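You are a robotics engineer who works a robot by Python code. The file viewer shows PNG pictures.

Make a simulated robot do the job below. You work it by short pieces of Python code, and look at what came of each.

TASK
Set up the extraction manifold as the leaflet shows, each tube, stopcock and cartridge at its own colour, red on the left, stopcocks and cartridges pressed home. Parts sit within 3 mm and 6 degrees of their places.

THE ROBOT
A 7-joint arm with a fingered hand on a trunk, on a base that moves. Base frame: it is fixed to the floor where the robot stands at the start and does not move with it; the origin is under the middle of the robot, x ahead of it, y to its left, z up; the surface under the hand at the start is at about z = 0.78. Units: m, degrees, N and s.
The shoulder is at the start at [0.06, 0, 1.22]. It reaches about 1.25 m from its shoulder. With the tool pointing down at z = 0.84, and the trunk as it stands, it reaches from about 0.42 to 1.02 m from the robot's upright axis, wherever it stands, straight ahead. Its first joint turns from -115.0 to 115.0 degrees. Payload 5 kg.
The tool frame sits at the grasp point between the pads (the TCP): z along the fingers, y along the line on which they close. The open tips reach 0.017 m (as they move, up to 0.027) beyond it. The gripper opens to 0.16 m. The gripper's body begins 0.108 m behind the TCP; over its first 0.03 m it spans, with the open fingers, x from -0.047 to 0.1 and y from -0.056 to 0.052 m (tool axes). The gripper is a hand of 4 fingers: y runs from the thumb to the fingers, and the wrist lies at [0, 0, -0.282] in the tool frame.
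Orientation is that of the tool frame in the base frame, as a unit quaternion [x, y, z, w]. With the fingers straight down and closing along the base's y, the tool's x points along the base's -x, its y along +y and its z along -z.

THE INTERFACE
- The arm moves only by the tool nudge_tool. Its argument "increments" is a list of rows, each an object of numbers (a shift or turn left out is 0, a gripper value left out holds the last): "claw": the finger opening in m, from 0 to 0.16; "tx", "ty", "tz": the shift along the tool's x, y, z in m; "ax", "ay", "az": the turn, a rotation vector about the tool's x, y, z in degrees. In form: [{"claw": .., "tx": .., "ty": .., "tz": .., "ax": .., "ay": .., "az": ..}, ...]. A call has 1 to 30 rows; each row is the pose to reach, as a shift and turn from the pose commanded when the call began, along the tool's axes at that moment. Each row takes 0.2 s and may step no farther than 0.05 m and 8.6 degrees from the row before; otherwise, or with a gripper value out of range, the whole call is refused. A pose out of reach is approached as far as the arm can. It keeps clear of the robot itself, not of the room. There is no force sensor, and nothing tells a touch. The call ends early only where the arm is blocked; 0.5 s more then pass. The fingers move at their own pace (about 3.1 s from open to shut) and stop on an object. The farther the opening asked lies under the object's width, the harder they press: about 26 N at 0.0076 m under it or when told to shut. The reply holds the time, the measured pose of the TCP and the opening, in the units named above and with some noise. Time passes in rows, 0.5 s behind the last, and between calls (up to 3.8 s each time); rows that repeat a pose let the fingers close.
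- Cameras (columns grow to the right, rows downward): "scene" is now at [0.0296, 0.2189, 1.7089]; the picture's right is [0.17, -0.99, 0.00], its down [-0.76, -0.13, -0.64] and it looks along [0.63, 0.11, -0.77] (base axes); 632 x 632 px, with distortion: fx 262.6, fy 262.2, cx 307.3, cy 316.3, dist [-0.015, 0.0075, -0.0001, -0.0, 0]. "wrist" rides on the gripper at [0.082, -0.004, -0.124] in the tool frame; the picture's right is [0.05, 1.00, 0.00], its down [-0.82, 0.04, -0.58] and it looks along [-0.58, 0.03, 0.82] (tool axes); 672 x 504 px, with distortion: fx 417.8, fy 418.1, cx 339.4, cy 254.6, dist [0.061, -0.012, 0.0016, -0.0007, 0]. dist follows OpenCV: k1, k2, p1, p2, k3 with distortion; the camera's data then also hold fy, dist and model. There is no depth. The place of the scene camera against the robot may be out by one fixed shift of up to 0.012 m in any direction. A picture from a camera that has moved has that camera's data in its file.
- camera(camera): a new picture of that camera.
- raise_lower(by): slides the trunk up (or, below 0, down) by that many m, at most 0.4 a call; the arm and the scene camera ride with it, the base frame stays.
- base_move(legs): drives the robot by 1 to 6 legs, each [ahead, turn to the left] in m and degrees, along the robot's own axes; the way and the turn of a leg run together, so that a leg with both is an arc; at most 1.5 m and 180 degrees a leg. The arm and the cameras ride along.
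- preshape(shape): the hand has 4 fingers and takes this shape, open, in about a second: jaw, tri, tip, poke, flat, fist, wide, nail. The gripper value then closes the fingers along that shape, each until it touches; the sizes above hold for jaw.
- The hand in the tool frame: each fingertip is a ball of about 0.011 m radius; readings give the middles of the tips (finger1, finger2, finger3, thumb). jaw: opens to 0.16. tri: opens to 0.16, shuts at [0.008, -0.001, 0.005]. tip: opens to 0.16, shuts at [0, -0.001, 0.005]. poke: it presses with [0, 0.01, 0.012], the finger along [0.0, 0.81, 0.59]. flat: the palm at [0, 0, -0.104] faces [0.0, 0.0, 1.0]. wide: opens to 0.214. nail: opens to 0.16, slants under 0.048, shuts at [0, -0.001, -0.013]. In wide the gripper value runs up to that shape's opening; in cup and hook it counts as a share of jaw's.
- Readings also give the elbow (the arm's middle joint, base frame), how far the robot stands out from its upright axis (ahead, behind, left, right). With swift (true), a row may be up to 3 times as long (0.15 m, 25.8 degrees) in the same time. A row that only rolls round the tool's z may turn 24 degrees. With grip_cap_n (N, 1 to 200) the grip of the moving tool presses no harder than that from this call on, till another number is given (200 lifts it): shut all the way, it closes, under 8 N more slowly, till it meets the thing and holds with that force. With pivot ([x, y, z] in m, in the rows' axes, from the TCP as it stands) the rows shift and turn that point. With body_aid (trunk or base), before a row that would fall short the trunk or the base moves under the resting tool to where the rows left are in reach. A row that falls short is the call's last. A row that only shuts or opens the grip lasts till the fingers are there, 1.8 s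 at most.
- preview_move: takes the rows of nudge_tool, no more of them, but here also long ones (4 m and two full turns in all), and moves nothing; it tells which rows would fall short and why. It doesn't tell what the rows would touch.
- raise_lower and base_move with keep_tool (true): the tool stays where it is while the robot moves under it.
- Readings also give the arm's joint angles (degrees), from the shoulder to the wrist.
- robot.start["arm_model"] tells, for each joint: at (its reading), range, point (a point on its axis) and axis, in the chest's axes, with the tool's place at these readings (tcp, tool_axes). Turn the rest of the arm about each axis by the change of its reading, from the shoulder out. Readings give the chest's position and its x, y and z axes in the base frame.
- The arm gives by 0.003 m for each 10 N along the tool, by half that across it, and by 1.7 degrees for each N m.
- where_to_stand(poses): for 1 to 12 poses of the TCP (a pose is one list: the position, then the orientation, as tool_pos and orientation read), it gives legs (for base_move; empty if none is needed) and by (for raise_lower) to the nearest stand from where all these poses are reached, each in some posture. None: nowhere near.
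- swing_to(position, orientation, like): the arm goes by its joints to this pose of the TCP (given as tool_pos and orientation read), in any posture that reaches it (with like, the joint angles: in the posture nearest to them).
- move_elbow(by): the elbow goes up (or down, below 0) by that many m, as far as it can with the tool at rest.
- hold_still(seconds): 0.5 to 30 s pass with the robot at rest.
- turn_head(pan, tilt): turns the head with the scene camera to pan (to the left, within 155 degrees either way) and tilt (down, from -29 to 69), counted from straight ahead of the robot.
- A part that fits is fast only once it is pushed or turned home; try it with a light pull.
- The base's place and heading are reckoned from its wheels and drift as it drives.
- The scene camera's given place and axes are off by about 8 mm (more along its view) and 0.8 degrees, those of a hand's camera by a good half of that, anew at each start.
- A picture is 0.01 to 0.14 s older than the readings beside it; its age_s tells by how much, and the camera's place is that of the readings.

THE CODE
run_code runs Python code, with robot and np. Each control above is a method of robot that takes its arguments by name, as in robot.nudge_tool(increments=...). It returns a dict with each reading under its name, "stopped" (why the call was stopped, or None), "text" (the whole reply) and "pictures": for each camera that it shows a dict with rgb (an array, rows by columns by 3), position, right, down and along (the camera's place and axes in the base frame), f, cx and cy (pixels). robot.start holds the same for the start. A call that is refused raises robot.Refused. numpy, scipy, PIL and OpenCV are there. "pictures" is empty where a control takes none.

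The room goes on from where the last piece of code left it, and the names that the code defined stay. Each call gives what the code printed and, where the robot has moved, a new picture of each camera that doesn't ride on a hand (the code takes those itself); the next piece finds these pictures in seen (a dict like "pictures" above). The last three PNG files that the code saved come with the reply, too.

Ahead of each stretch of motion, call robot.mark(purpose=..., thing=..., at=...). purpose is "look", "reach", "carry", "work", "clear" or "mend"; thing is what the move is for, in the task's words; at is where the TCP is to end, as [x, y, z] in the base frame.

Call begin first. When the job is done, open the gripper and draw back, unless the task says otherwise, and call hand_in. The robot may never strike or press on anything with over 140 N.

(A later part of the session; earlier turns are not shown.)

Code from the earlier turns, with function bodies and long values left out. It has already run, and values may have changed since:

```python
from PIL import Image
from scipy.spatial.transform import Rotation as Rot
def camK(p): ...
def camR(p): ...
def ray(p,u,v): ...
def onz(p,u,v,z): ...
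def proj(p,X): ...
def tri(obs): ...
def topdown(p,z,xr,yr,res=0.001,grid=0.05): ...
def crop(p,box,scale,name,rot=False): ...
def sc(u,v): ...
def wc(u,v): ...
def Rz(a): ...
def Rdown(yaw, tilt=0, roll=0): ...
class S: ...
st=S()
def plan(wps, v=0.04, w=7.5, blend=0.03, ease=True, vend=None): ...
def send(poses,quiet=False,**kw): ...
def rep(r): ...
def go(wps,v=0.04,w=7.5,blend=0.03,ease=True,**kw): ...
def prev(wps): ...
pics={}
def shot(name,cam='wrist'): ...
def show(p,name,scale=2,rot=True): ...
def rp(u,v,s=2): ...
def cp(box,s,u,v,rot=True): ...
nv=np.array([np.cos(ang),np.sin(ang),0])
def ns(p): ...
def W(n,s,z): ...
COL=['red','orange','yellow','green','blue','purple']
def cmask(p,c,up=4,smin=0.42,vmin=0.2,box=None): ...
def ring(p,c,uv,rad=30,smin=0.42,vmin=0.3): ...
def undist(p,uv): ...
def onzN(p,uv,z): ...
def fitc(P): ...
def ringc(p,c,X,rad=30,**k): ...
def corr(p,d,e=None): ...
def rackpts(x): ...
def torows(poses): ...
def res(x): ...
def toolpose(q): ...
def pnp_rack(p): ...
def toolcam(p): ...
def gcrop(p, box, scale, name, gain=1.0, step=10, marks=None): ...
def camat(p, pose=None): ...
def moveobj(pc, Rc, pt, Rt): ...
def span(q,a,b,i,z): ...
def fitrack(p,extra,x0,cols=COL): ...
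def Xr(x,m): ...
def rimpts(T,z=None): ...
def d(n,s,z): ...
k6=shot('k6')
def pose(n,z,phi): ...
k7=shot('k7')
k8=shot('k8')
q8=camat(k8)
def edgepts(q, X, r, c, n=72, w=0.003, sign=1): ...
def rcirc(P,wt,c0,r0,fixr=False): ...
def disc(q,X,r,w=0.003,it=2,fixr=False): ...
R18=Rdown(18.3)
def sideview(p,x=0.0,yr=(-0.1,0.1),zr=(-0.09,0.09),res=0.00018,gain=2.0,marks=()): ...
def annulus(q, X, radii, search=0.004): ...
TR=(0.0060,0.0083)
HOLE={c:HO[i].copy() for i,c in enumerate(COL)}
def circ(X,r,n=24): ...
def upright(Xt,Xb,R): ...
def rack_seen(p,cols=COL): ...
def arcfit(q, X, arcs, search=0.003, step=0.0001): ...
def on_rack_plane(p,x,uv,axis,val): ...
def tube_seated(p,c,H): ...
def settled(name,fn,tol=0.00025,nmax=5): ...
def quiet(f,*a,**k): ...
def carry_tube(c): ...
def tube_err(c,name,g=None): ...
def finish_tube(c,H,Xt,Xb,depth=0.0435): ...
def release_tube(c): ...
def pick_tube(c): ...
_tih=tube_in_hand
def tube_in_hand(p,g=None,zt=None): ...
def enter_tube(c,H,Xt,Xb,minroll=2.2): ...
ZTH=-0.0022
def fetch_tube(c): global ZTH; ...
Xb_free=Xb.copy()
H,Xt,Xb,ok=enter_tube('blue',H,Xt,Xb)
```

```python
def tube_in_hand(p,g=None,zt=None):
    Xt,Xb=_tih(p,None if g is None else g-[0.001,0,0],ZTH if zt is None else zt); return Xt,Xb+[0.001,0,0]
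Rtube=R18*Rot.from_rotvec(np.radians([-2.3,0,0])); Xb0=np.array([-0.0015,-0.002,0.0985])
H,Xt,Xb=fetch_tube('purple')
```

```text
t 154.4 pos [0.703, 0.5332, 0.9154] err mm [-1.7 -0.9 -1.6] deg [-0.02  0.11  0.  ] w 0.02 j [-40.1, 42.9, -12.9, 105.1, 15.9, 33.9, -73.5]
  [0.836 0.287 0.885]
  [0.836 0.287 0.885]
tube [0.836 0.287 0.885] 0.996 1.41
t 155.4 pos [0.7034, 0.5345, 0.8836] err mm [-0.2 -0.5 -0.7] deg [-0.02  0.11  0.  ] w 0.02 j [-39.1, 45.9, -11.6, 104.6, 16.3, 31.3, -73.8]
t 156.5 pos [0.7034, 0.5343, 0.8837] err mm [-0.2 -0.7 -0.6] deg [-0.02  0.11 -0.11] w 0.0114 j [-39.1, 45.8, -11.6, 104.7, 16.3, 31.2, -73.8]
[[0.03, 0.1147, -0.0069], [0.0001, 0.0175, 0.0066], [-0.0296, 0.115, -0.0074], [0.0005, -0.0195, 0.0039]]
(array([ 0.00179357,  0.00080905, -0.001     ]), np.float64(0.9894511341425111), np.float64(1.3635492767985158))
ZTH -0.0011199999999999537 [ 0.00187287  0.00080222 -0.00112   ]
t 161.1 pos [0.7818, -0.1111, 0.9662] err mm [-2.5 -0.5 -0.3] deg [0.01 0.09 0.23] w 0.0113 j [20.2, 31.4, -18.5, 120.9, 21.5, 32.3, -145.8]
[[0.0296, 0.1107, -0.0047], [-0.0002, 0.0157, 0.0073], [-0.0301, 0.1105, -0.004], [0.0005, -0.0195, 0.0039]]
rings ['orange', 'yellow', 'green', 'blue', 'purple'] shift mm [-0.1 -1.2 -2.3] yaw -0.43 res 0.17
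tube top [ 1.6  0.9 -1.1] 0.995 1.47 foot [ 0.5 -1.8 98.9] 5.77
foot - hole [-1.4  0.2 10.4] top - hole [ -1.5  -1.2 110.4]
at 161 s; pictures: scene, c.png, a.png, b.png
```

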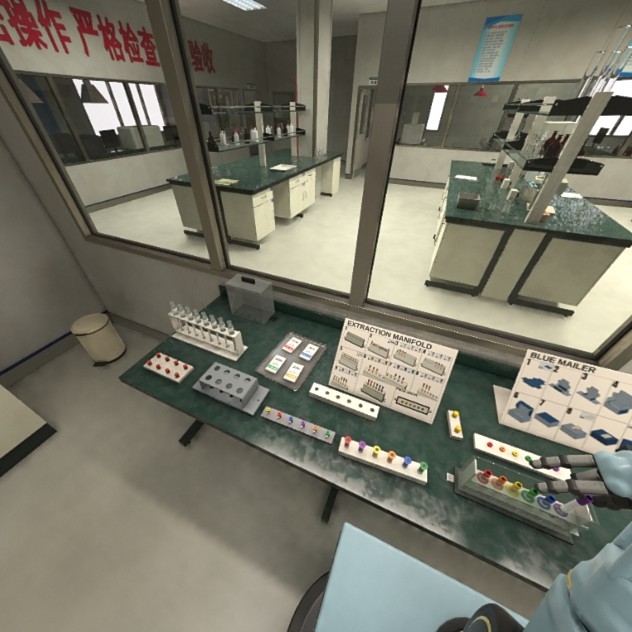

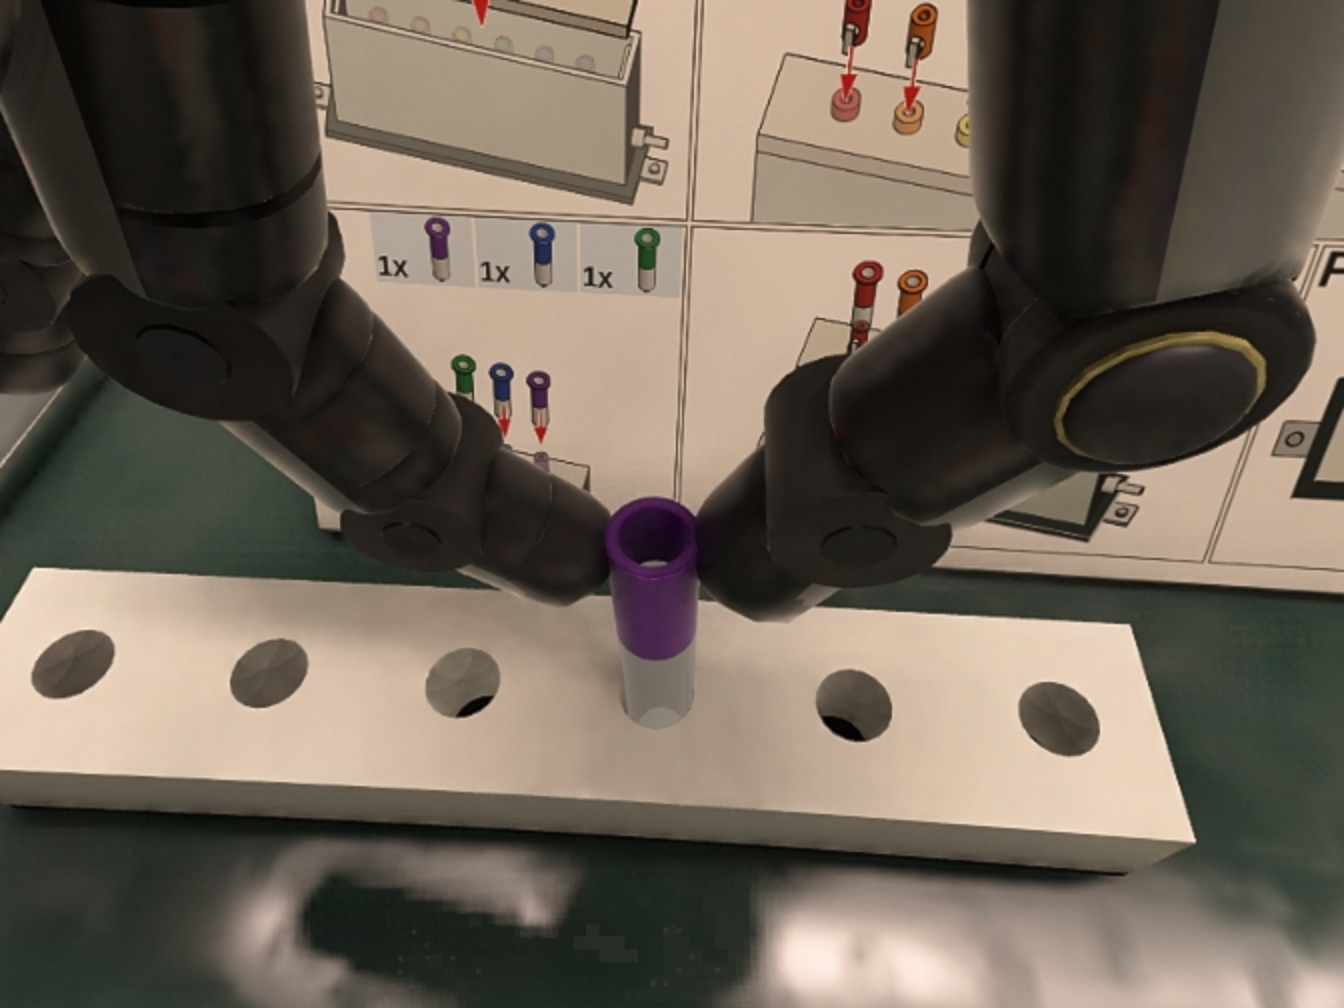

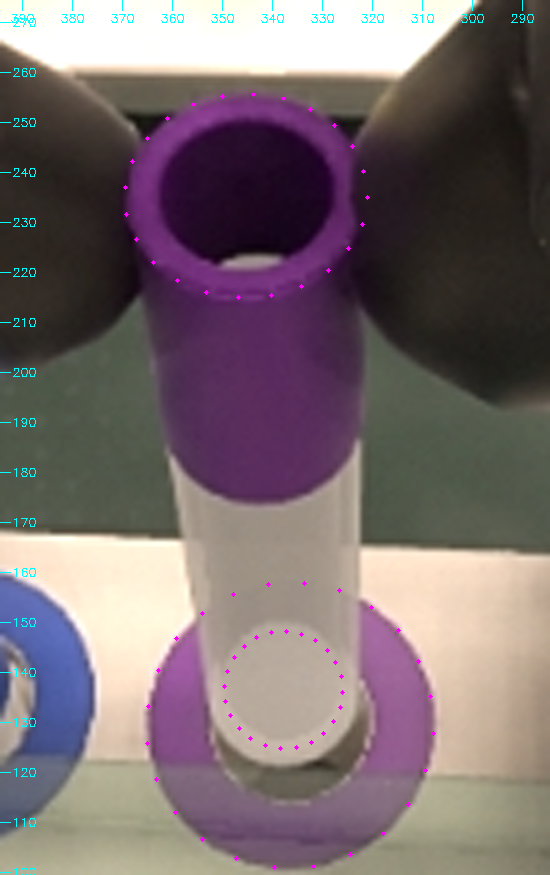

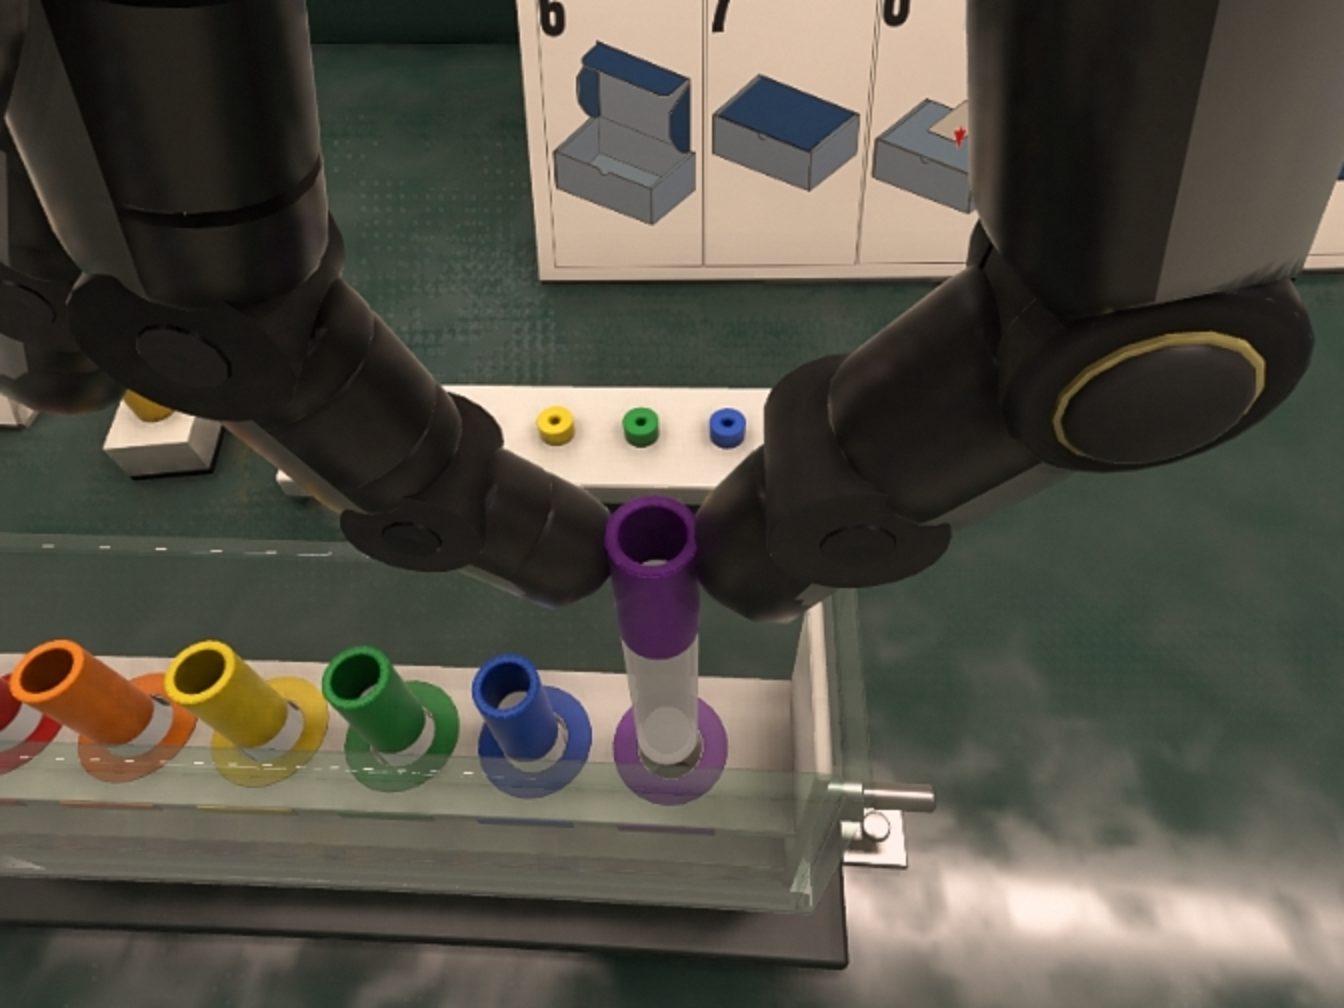

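```python
def release_tube(c):
    robot.mark(purpose='clear',thing=c+' tube',at=list(st.p+[0,0,0.04]))
    p1=st.p.copy()
    r=send([(p1+W(0,0.0003,0.0005),st.R,0.0165),(p1+W(0,0.0008,0.002),st.R,0.0195),(p1+W(0,0.001,0.007),st.R,0.021),(p1+W(0,0.001,0.02),st.R,0.026),(p1+[0,0,0.045],st.R,0.035)])
    p=shot('ur_'+c); show(p,'b.png')
    H=rack_seen(p,COL)
    for k in COL[2:]: tube_seated(p,k,H)
Xb_free=Xb.copy(); H={k:v+[0,0,0.001] for k,v in H.items()}
H,Xt,Xb,ok=enter_tube('purple',H,Xt,Xb); print(ok)
if ok: print(finish_tube('purple',H,Xt,Xb_free,0.0423))
```

```text
roll [-2.2   0.05  0.  ] lean [-0.  -1.2  0. ]
t 162.8 pos [0.7845, -0.1103, 0.9287] err mm [-0.9 -0.9 -0.4] deg [ 0.14 -0.04  0.23] w 0.0113 j [22.4, 35.1, -15.8, 120.8, 23.1, 28.5, -147.2]
[[0.0296, 0.1107, -0.0047], [-0.0002, 0.0157, 0.0073], [-0.0301, 0.1105, -0.004], [0.0005, -0.0195, 0.0039]]
rings ['yellow', 'green', 'blue', 'purple'] shift mm [-1.1  0.4 -0.3] yaw -0.38 res 0.08
tube top [ 1.6  0.9 -1.1] 0.994 1.45 foot [ 1.1 -1.2 98.9] 4.92
foot - hole [  0.3  -0.3 -29. ] top - hole [ 0.8 -2.1 71. ]
True
t 164.0 pos [0.7823, -0.1089, 0.9155] err mm [-1.9 -0.6 -0.3] deg [ 0.14 -0.04  0.23] w 0.0108 j [22.1, 36.4, -16.0, 121.0, 25.2, 27.3, -149.0]
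[[0.0296, 0.1107, -0.0047], [-0.0002, 0.0157, 0.0073], [-0.0301, 0.1105, -0.004], [0.0005, -0.0195, 0.0039]]
top in hand moved [0.1 0.1 0. ]
t 166.1 pos [0.7839, -0.1091, 0.9609] err mm [-0.3 -0.8  0.1] deg [ 0.16 -0.15  0.23] w 0.0336 j [20.4, 31.8, -18.2, 121.0, 22.0, 31.7, -146.2]
rings ['orange', 'yellow', 'green', 'blue', 'purple'] shift mm [-0.4  0.3 -1.5] yaw -0.45 res 0.07
yellow top - hole (by size) [ 0.1 -0.  40.9] (if upright) [ 0.1 -0.1 40.9] 2.1
green top - hole (by size) [ 1.4  0.9 37.8] (if upright) [ 0.3 -0.3 40.3] 1.75
blue top - hole (by size) [-0.7  0.5 40.5] (if upright) [-0.4  0.6 39.8] 1.58
purple top - hole (by size) [-0.9  0.2 40.9] (if upright) [-0.1  0.4 38.8] 1.51
True
at 166 s; pictures: scene, c.png, a.png, b.png
```

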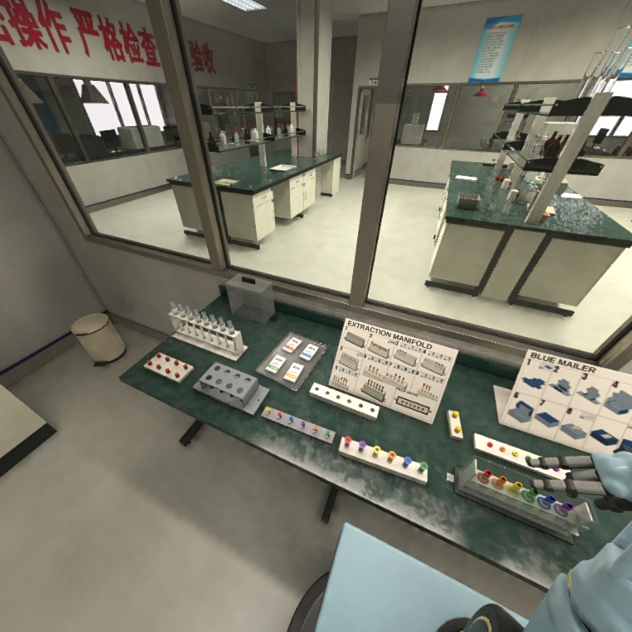

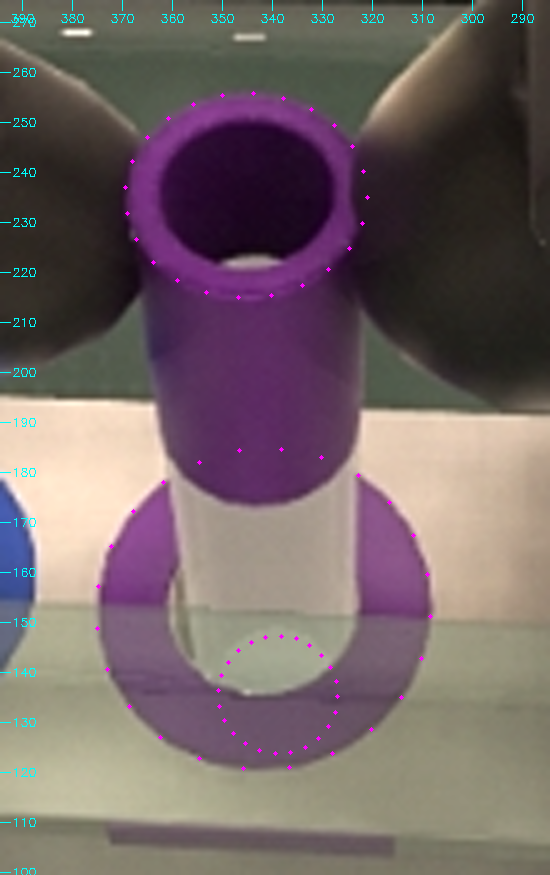

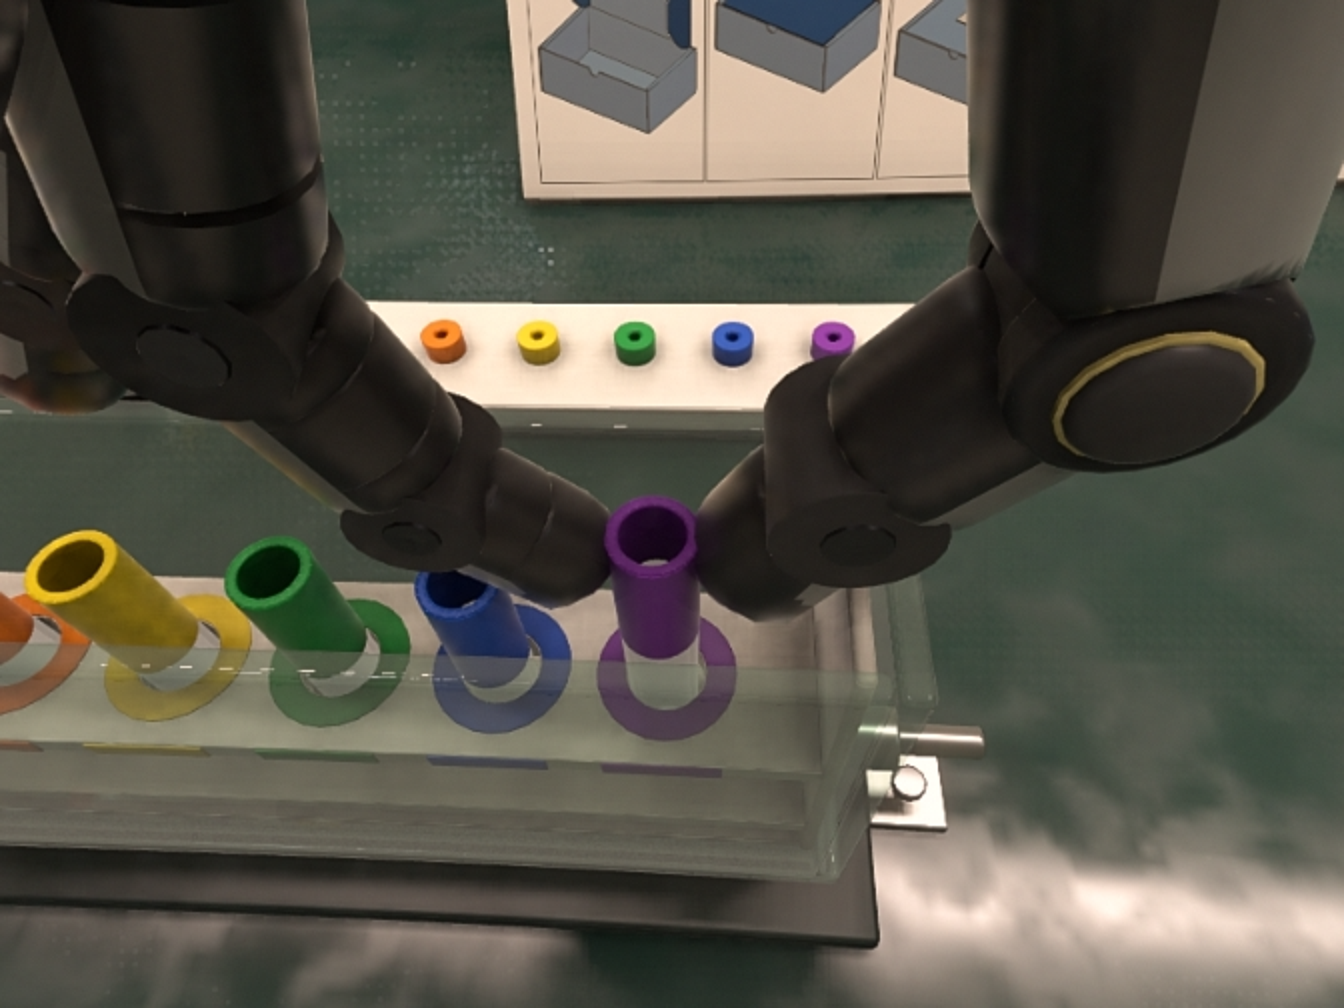

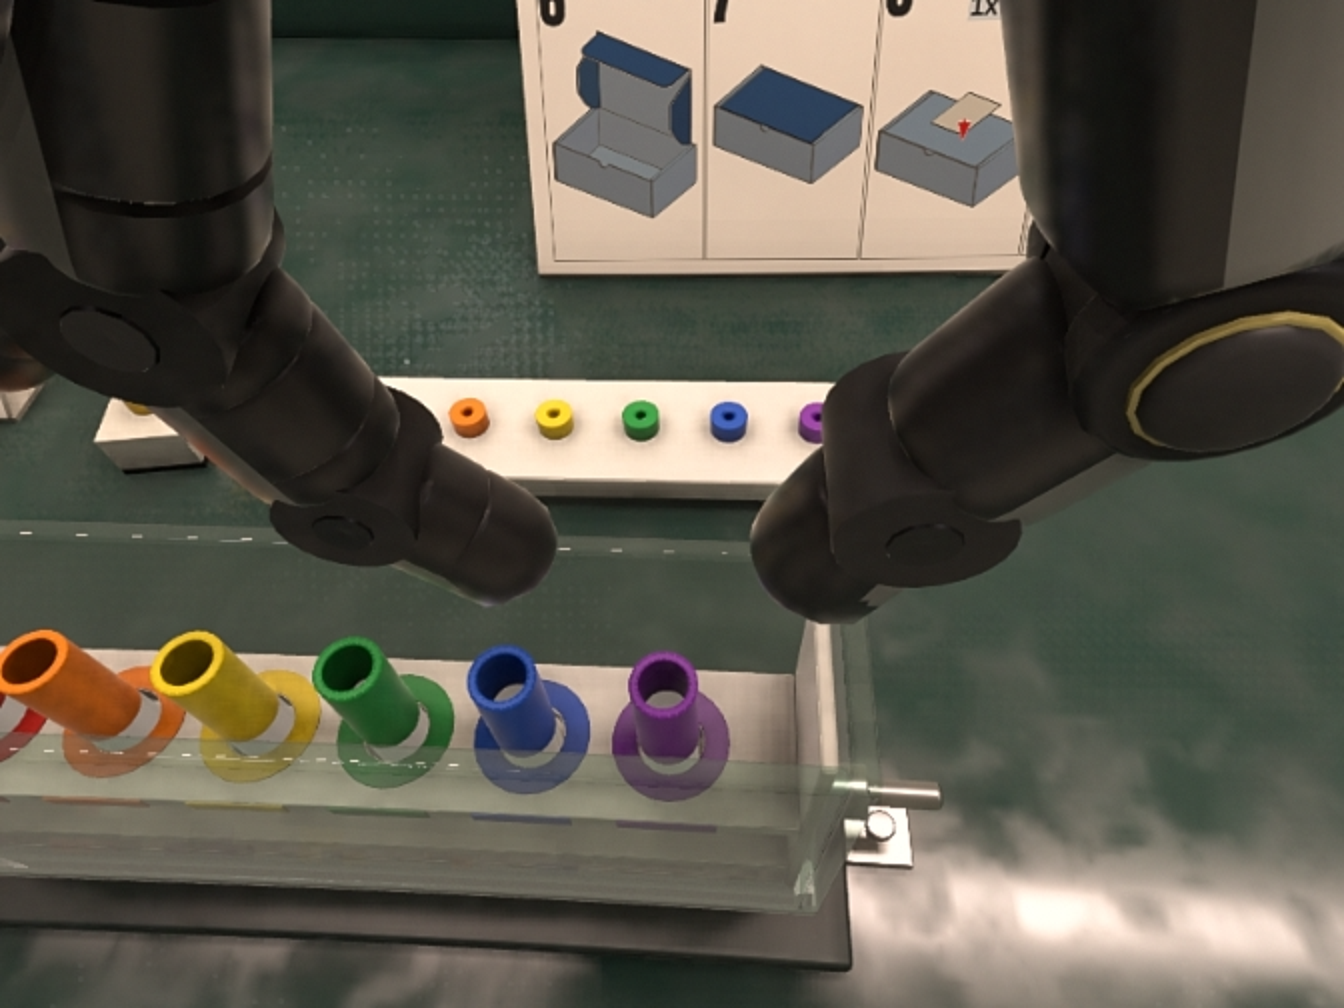

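```python
p=pics['ur_purple']; q=camat(p); H=rack_seen(p)
Bj=(190,40,300,240)
gcrop(p,Bj,7,'a.png',1.4)
Bl=(395,205,465,305); Br=(105,230,175,320)
im1=gcrop(k6,(395,225,465,305),10,None,1.1); im2=gcrop(k6,(105,235,175,315),10,None,1.1)
Image.fromarray(np.hstack([im1,im2])).save('b.png')
im1=gcrop(k8,(370,210,440,290),10,None,1.1); im2=gcrop(k8,(120,200,190,280),10,None,1.1)
Image.fromarray(np.hstack([im1,im2])).save('c.png')
```

```text
rings ['orange', 'yellow', 'green', 'blue', 'purple'] shift mm [-0.4  0.3 -1.5] yaw -0.45 res 0.07
at 166 s; pictures: a.png, b.png, c.png
```

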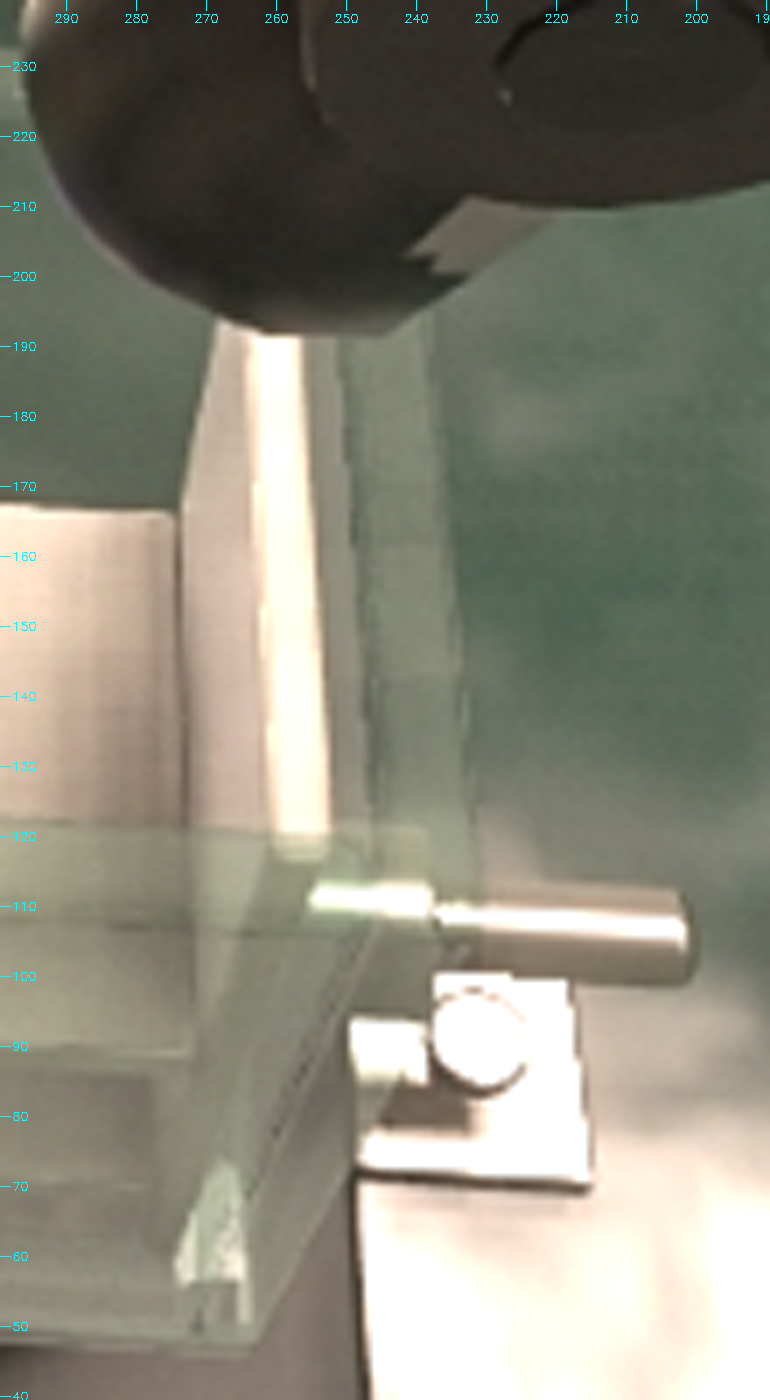

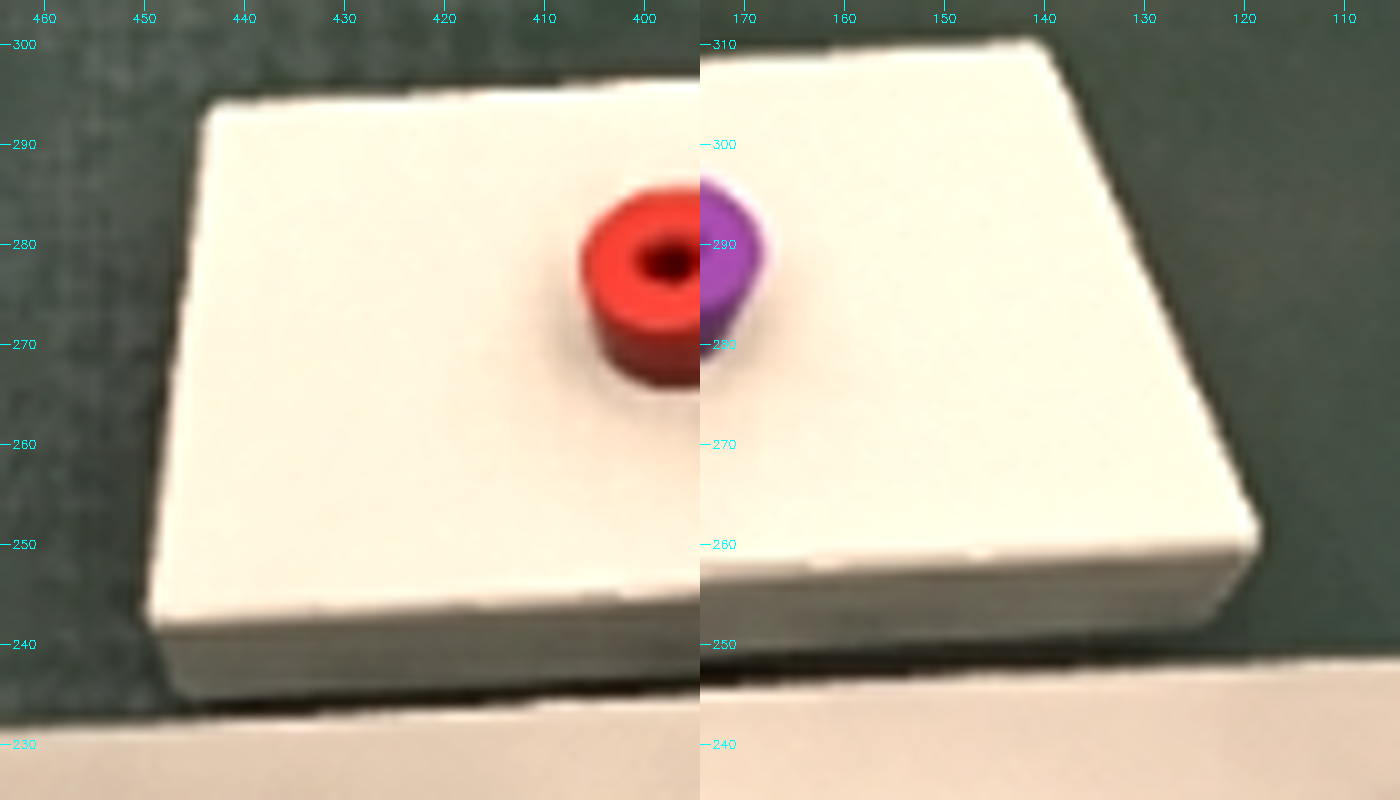

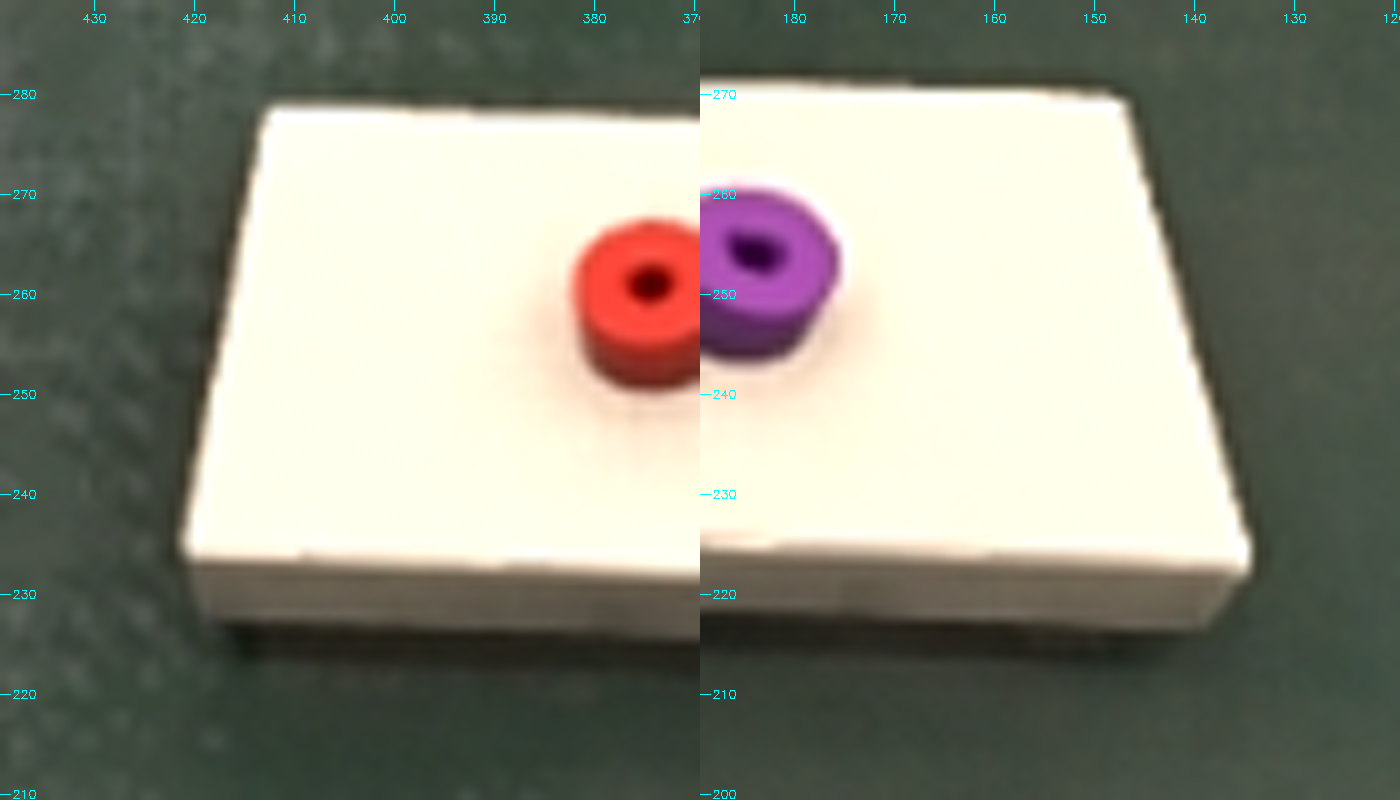

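```python
zr_=H['purple'][2]; zrim=zr_+0.0535
print('purple',ns(H['purple']))
print('rim outer right',ns(onz(q,*cp(Bj,7,447,500),zrim)),'ear outer',ns(onz(q,*cp(Bj,7,313,500),zrim-0.006)),'near inner',ns(onz(q,*cp(Bj,7,100,821),zrim)),'near outer',ns(onz(q,*cp(Bj,7,100,924),zrim)))
print('k8 purple',ns(HOLE['purple']))
PORTS={}
for nm,q_,uvs in [('k8',q8,[(594,486),(669,488),(744,491),(820,493),(897,496),(974,499)]),('k6',camat(k6),[(548,451),(636,446),(723,441),(810,436),(898,431),(986,427)])]:
    P=[]
    for uv in uvs:
        X,k,s_=annulus(q_,onz(q_,*rp(*uv),0.815),(0.0078,),0.002); P.append(X)
    P=np.array(P); o=q_['position']; sc_=0.0381*5/np.linalg.norm(P[0]-P[5]); P=o+(P-o)*sc_; print(nm,ns(P[0]),ns(P[5]),round(k*0.0078*sc_,4)); PORTS[nm]=P
zp=PORTS['k8'][0,2]
B1=(370,210,440,290);B2=(120,200,190,280)
for dz in (0.008,0.01):
    print(dz,[ns(onz(q8,*uv,zp-dz)) for uv in [cp(B1,10,268,103),cp(B1,10,178,556),cp(B2,10,1125-700,95),cp(B2,10,1256-700,572)]])
for dz in (0.018,0.02,0.022):
    print(dz,[ns(onz(q8,*uv,zp-dz)) for uv in [cp(B1,10,200,620),cp(B2,10,1205-700,630)]])
print('shadow edge',[ns(onz(q8,*uv,0.783)) for uv in [cp(B1,10,235,658),cp(B2,10,1165-700,660)]])
gcrop(k7,(420,170,490,260),10,'a.png',1.8)
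gcrop(pics['pg_yellow'] if False else pics['t1b'],(220,310,410,460),7,'b.png',1.2)
```

```text
purple [ 0.7094 -0.3477  0.858 ]
rim outer right [ 0.7078 -0.393   0.9115] ear outer [ 0.7101 -0.3858  0.9055] near inner [ 0.6872 -0.3713  0.9115] near outer [ 0.6814 -0.3712  0.9115]
k8 purple [ 0.7104 -0.348   0.8595]
k8 [ 0.8698 -0.2098  0.8095] [ 0.8707 -0.4003  0.8095] 0.0079
k6 [ 0.8711 -0.2106  0.8094] [ 0.8712 -0.4011  0.8094] 0.0079
0.008 [array([ 0.8971, -0.1654,  0.8015]), array([ 0.8396, -0.1653,  0.8015]), array([ 0.8983, -0.4443,  0.8015]), array([ 0.8406, -0.4444,  0.8015])]
0.01 [array([ 0.8987, -0.1649,  0.7995]), array([ 0.8409, -0.1648,  0.7995]), array([ 0.8999, -0.4453,  0.7995]), array([ 0.8419, -0.4455,  0.7995])]
0.018 [array([ 0.8384, -0.1661,  0.7915]), array([ 0.8399, -0.4433,  0.7915])]
0.02 [array([ 0.8396, -0.1656,  0.7895]), array([ 0.8411, -0.4443,  0.7895])]
0.022 [array([ 0.8408, -0.1651,  0.7875]), array([ 0.8424, -0.4454,  0.7875])]
shadow edge [array([ 0.8391, -0.1682,  0.783 ]), array([ 0.8414, -0.443 ,  0.783 ])]
at 166 s; pictures: a.png, b.png
```

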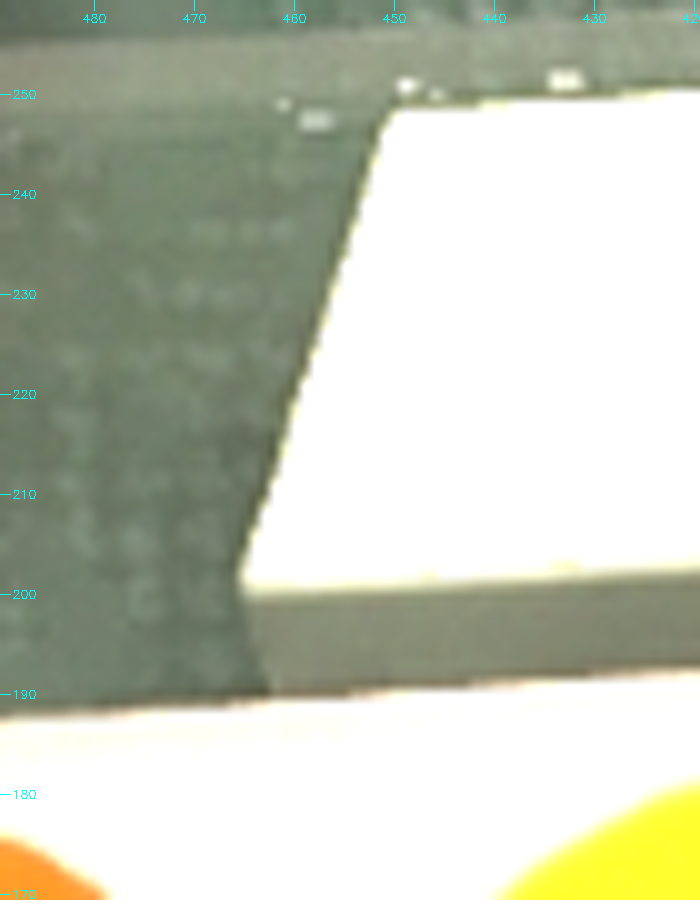

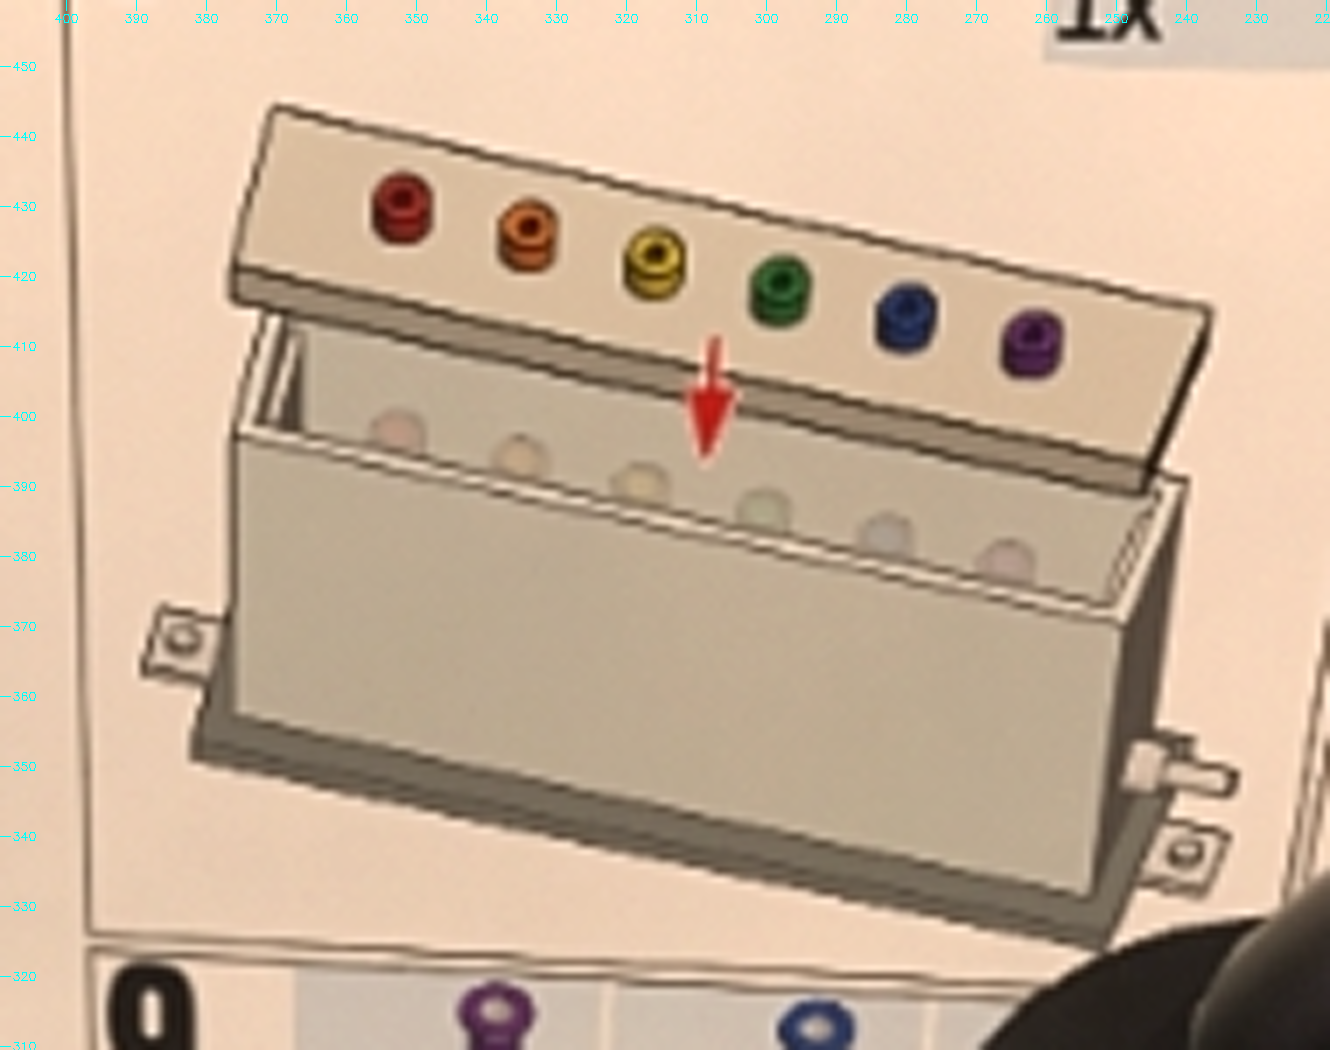

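```python
LID=W(0.8703,-0.305,0.7995)
RL=Rdown(18.3+0.24-90)
robot.mark(purpose='reach',thing='lid',at=list(LID))
r=robot.preshape(shape='jaw'); st.last=r; st.claw=0.16
wp=[(W(0.79,-0.325,0.975),Rdown(-25),0.11),(LID+[0,0,0.15],RL,0.08),(LID+[0,0,0.06],RL,0.076,0.03)]
pr=prev(wp)
if 'every row is in reach' in pr['text']:
    r=go(wp,v=0.04,w=8,blend=0.04,grip_cap_n=26); print(r['fingertips'])
    shot('l1'); p=shot('l1'); show(p,'a.png')
```

```text
every row is in reach
fingertips at the last pose, as now bent (base frame): [[0.998, 0.041, 0.853], [1.004, 0.011, 0.852], [1.017, -0.016, 0.853], [0.836, -0.045, 0.853]]
t 170.7 pos [0.9196, -0.0175, 0.8593] err mm [-2.5 -1.2 -0.2] deg [0.13 0.19 0.01] w 0.077 j [-2.1, 54.0, -34.5, 103.5, 47.9, 38.4, -62.0]
[[0.0303, 0.0475, 0.0065], [-0.0002, 0.0481, 0.0057], [-0.0299, 0.0484, 0.0066], [-0.0004, -0.0521, 0.0048]]
at 171 s; pictures: scene, a.png
```

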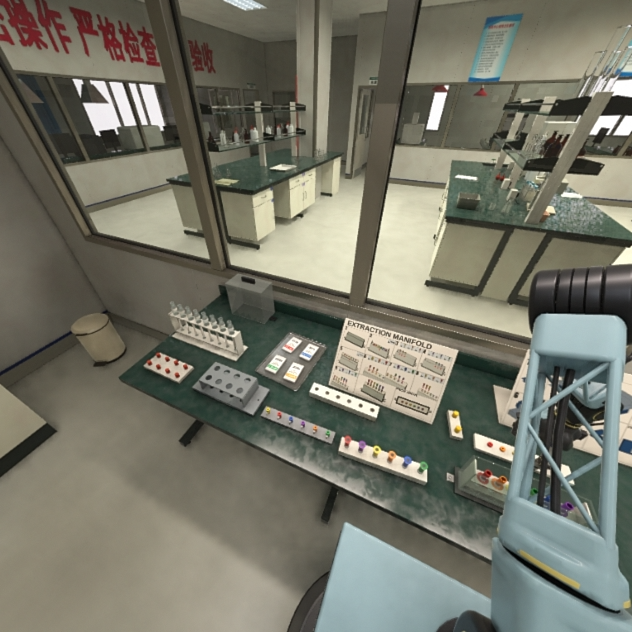

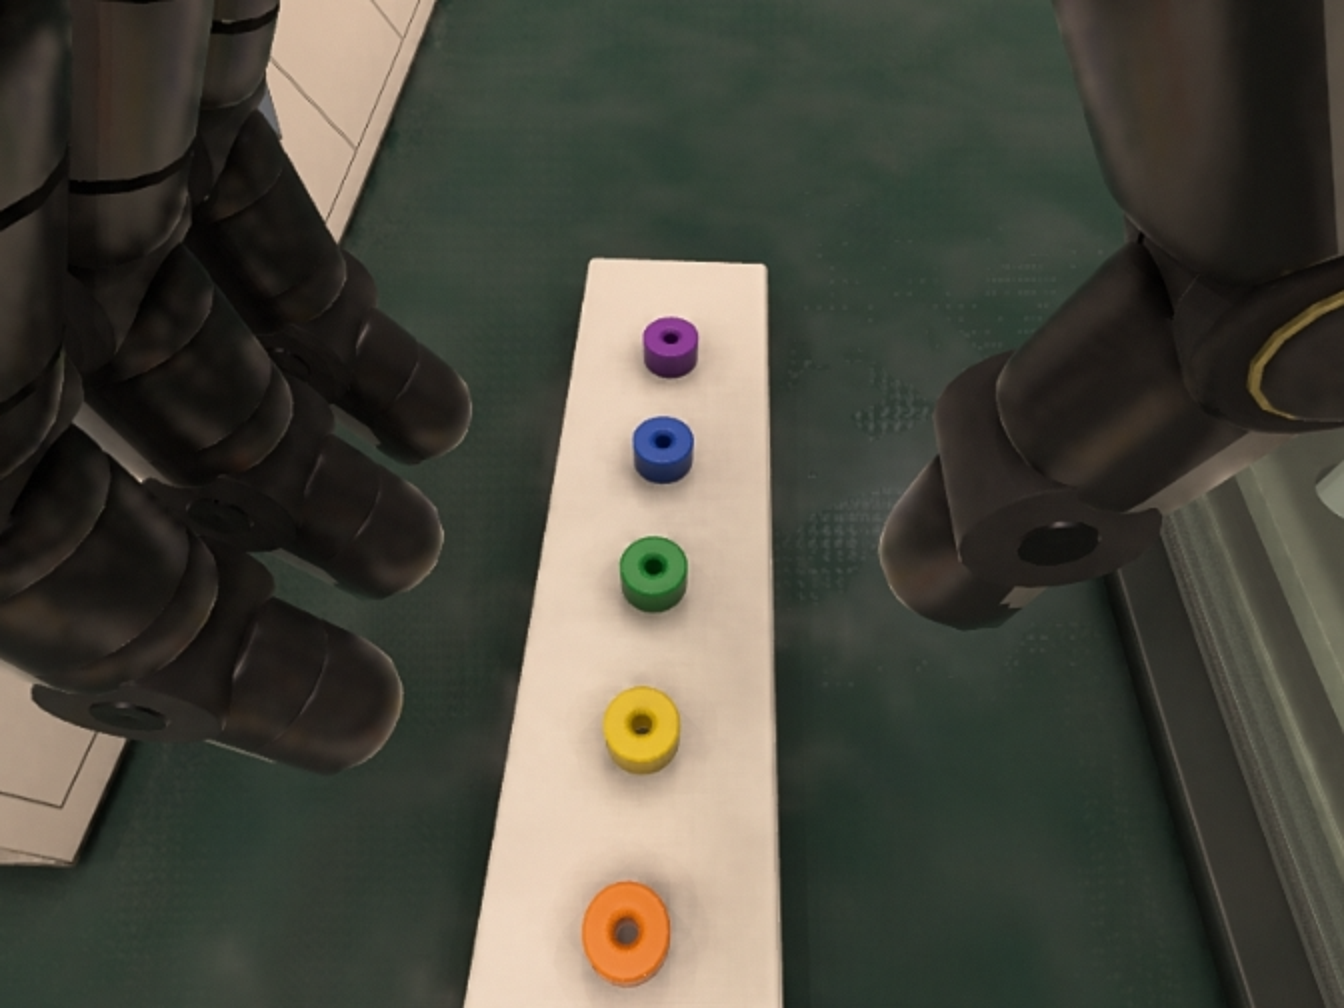

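```python
import inspect
print(st.p, st.R, st.claw)
p=shot('l2'); show(p,'l2.png')
```

```text
[ 0.92205269 -0.01630714  0.8595    ] Rotation.from_matrix(array([[-0.31796663,  0.9481019 ,  0.        ],
                            [ 0.9481019 ,  0.31796663,  0.        ],
                            [ 0.        ,  0.        , -1.        ]])) 0.076
at 171 s; pictures: l2.png
```

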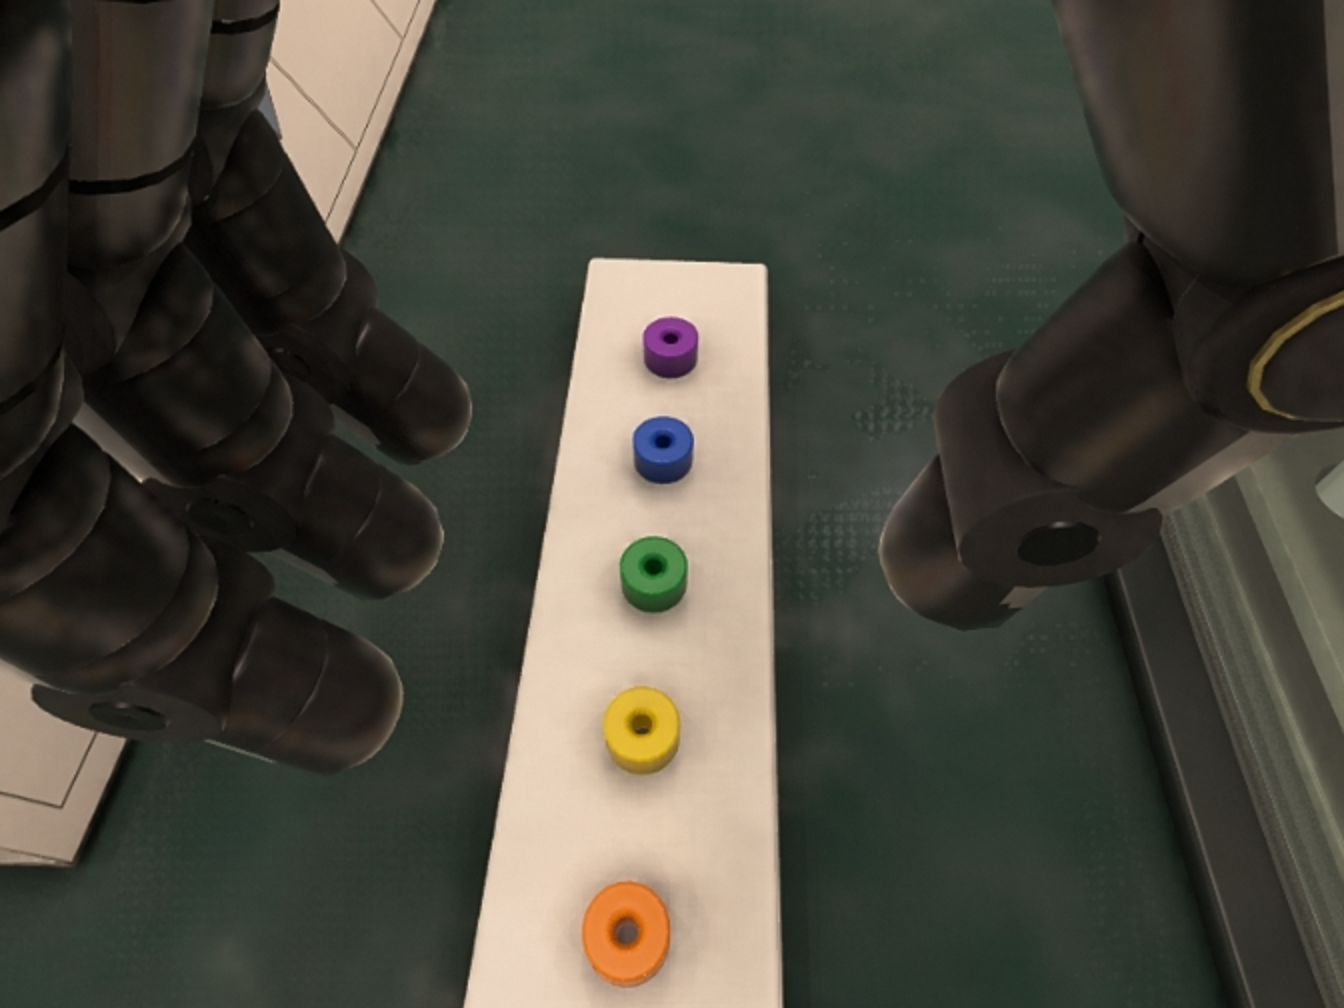

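```python
q=camat(pics['l2'])
px={'purple':(670,338),'blue':(662,441),'green':(653,566),'yellow':(641,723),'orange':(626,932)}
for z in [0.8075,0.8095,0.8115]:
    P=[]
    for c,(u,v) in px.items():
        X=onz(q,*rp(u,v),z)
        X2,r,e=disc(q,X,0.0079,w=0.0015)
        P.append(ns(X)); print(z,c,ns(X),ns(X2),round(r,4))
    print(np.diff(np.array(P)[:,1]))
for u,v in [(592,259),(766,264),(466,1000),(781,1000)]:
    print(ns(onz(q,*rp(u,v),0.7995)))
print(st.last['text'])
```

```text
0.8075 purple [ 0.8732 -0.4062  0.8075] [ 0.8732 -0.4072  0.8075] 0.0081
0.8075 blue [ 0.8733 -0.3673  0.8075] [ 0.8732 -0.3681  0.8075] 0.0081
0.8075 green [ 0.8733 -0.3285  0.8075] [ 0.8733 -0.3291  0.8075] 0.008
0.8075 yellow [ 0.8734 -0.2897  0.8075] [ 0.8733 -0.2898  0.8075] 0.0082
0.8075 orange [ 0.8733 -0.2504  0.8075] [ 0.8734 -0.2507  0.8075] 0.0082
[0.0389 0.0388 0.0388 0.0393]
0.8095 purple [ 0.8731 -0.4042  0.8095] [ 0.8731 -0.405   0.8095] 0.0081
0.8095 blue [ 0.8732 -0.3657  0.8095] [ 0.8731 -0.3665  0.8095] 0.008
0.8095 green [ 0.8732 -0.3273  0.8095] [ 0.8732 -0.3279  0.8095] 0.0079
0.8095 yellow [ 0.8733 -0.289   0.8095] [ 0.8732 -0.2891  0.8095] 0.0081
0.8095 orange [ 0.8732 -0.2501  0.8095] [ 0.8733 -0.2504  0.8095] 0.0081
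[0.0385 0.0384 0.0383 0.0389]
0.8115 purple [ 0.873  -0.4021  0.8115] [ 0.873  -0.403   0.8115] 0.0079
0.8115 blue [ 0.8731 -0.364   0.8115] [ 0.873  -0.3648  0.8115] 0.0079
0.8115 green [ 0.8731 -0.3261  0.8115] [ 0.8731 -0.3267  0.8115] 0.0078
0.8115 yellow [ 0.8732 -0.2882  0.8115] [ 0.8731 -0.2884  0.8115] 0.008
0.8115 orange [ 0.8731 -0.2498  0.8115] [ 0.8731 -0.2501  0.8115] 0.008
[0.0381 0.0379 0.0379 0.0384]
[ 0.9014 -0.45    0.7995]
[ 0.8438 -0.4504  0.7995]
[ 0.9023 -0.2391  0.7995]
[ 0.8442 -0.2422  0.7995]
t: 170.7
tool_pos: [0.9196, -0.0175, 0.8593]
orientation: [0.584, 0.812, 0.0, -0.002]
width: 0.077
shape: jaw
fingertips: [[0.0303, 0.0475, 0.0065], [-0.0002, 0.0481, 0.0057], [-0.0299, 0.0484, 0.0066], [-0.0004, -0.0521, 0.0048]]
joint angles: [-2.1, 54.0, -34.5, 103.5, 47.9, 38.4, -62.0]
elbow: [0.6727, 0.1688, 1.4857]
joints allow a turn about the tool's z of: [250.0, -200.0]
trunk travel left (down, up): [-0.575, 0.415]
robot x, y, heading: [0.2052, 0.0339, 17.5]
stands out: [0.751, 0.31, 0.368, 0.35]
chest position: [0.208, 0.0325, 1.2205]
chest axes: [[0.9536, 0.3011, -0.0001], [-0.3011, 0.9536, 0.0001], [0.0001, 0.0, 1.0]]
head pan, tilt: [25.0, 40.1]
at 171 s; pictures: none, as the robot has not moved
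```

```python
LID=W(0.8725,-0.3065,0.7995)
robot.mark(purpose='reach',thing='lid',at=list(LID+[0,0,0.002]))
go([(LID+[0,0,0.012],RL,0.076,0.02),(LID+[0,0,0.0025],RL,0.076,0.006)])
p=shot('l3'); p=shot('l3'); show(p,'l3.png')
```

```text
t 171.9 pos [0.9244, -0.0162, 0.8012] err mm [-0.2  0.8 -0.8] deg [0.13 0.19 0.01] w 0.0771 j [0.1, 59.2, -31.3, 101.2, 51.5, 35.1, -64.2]
at 172 s; pictures: scene, l3.png
```

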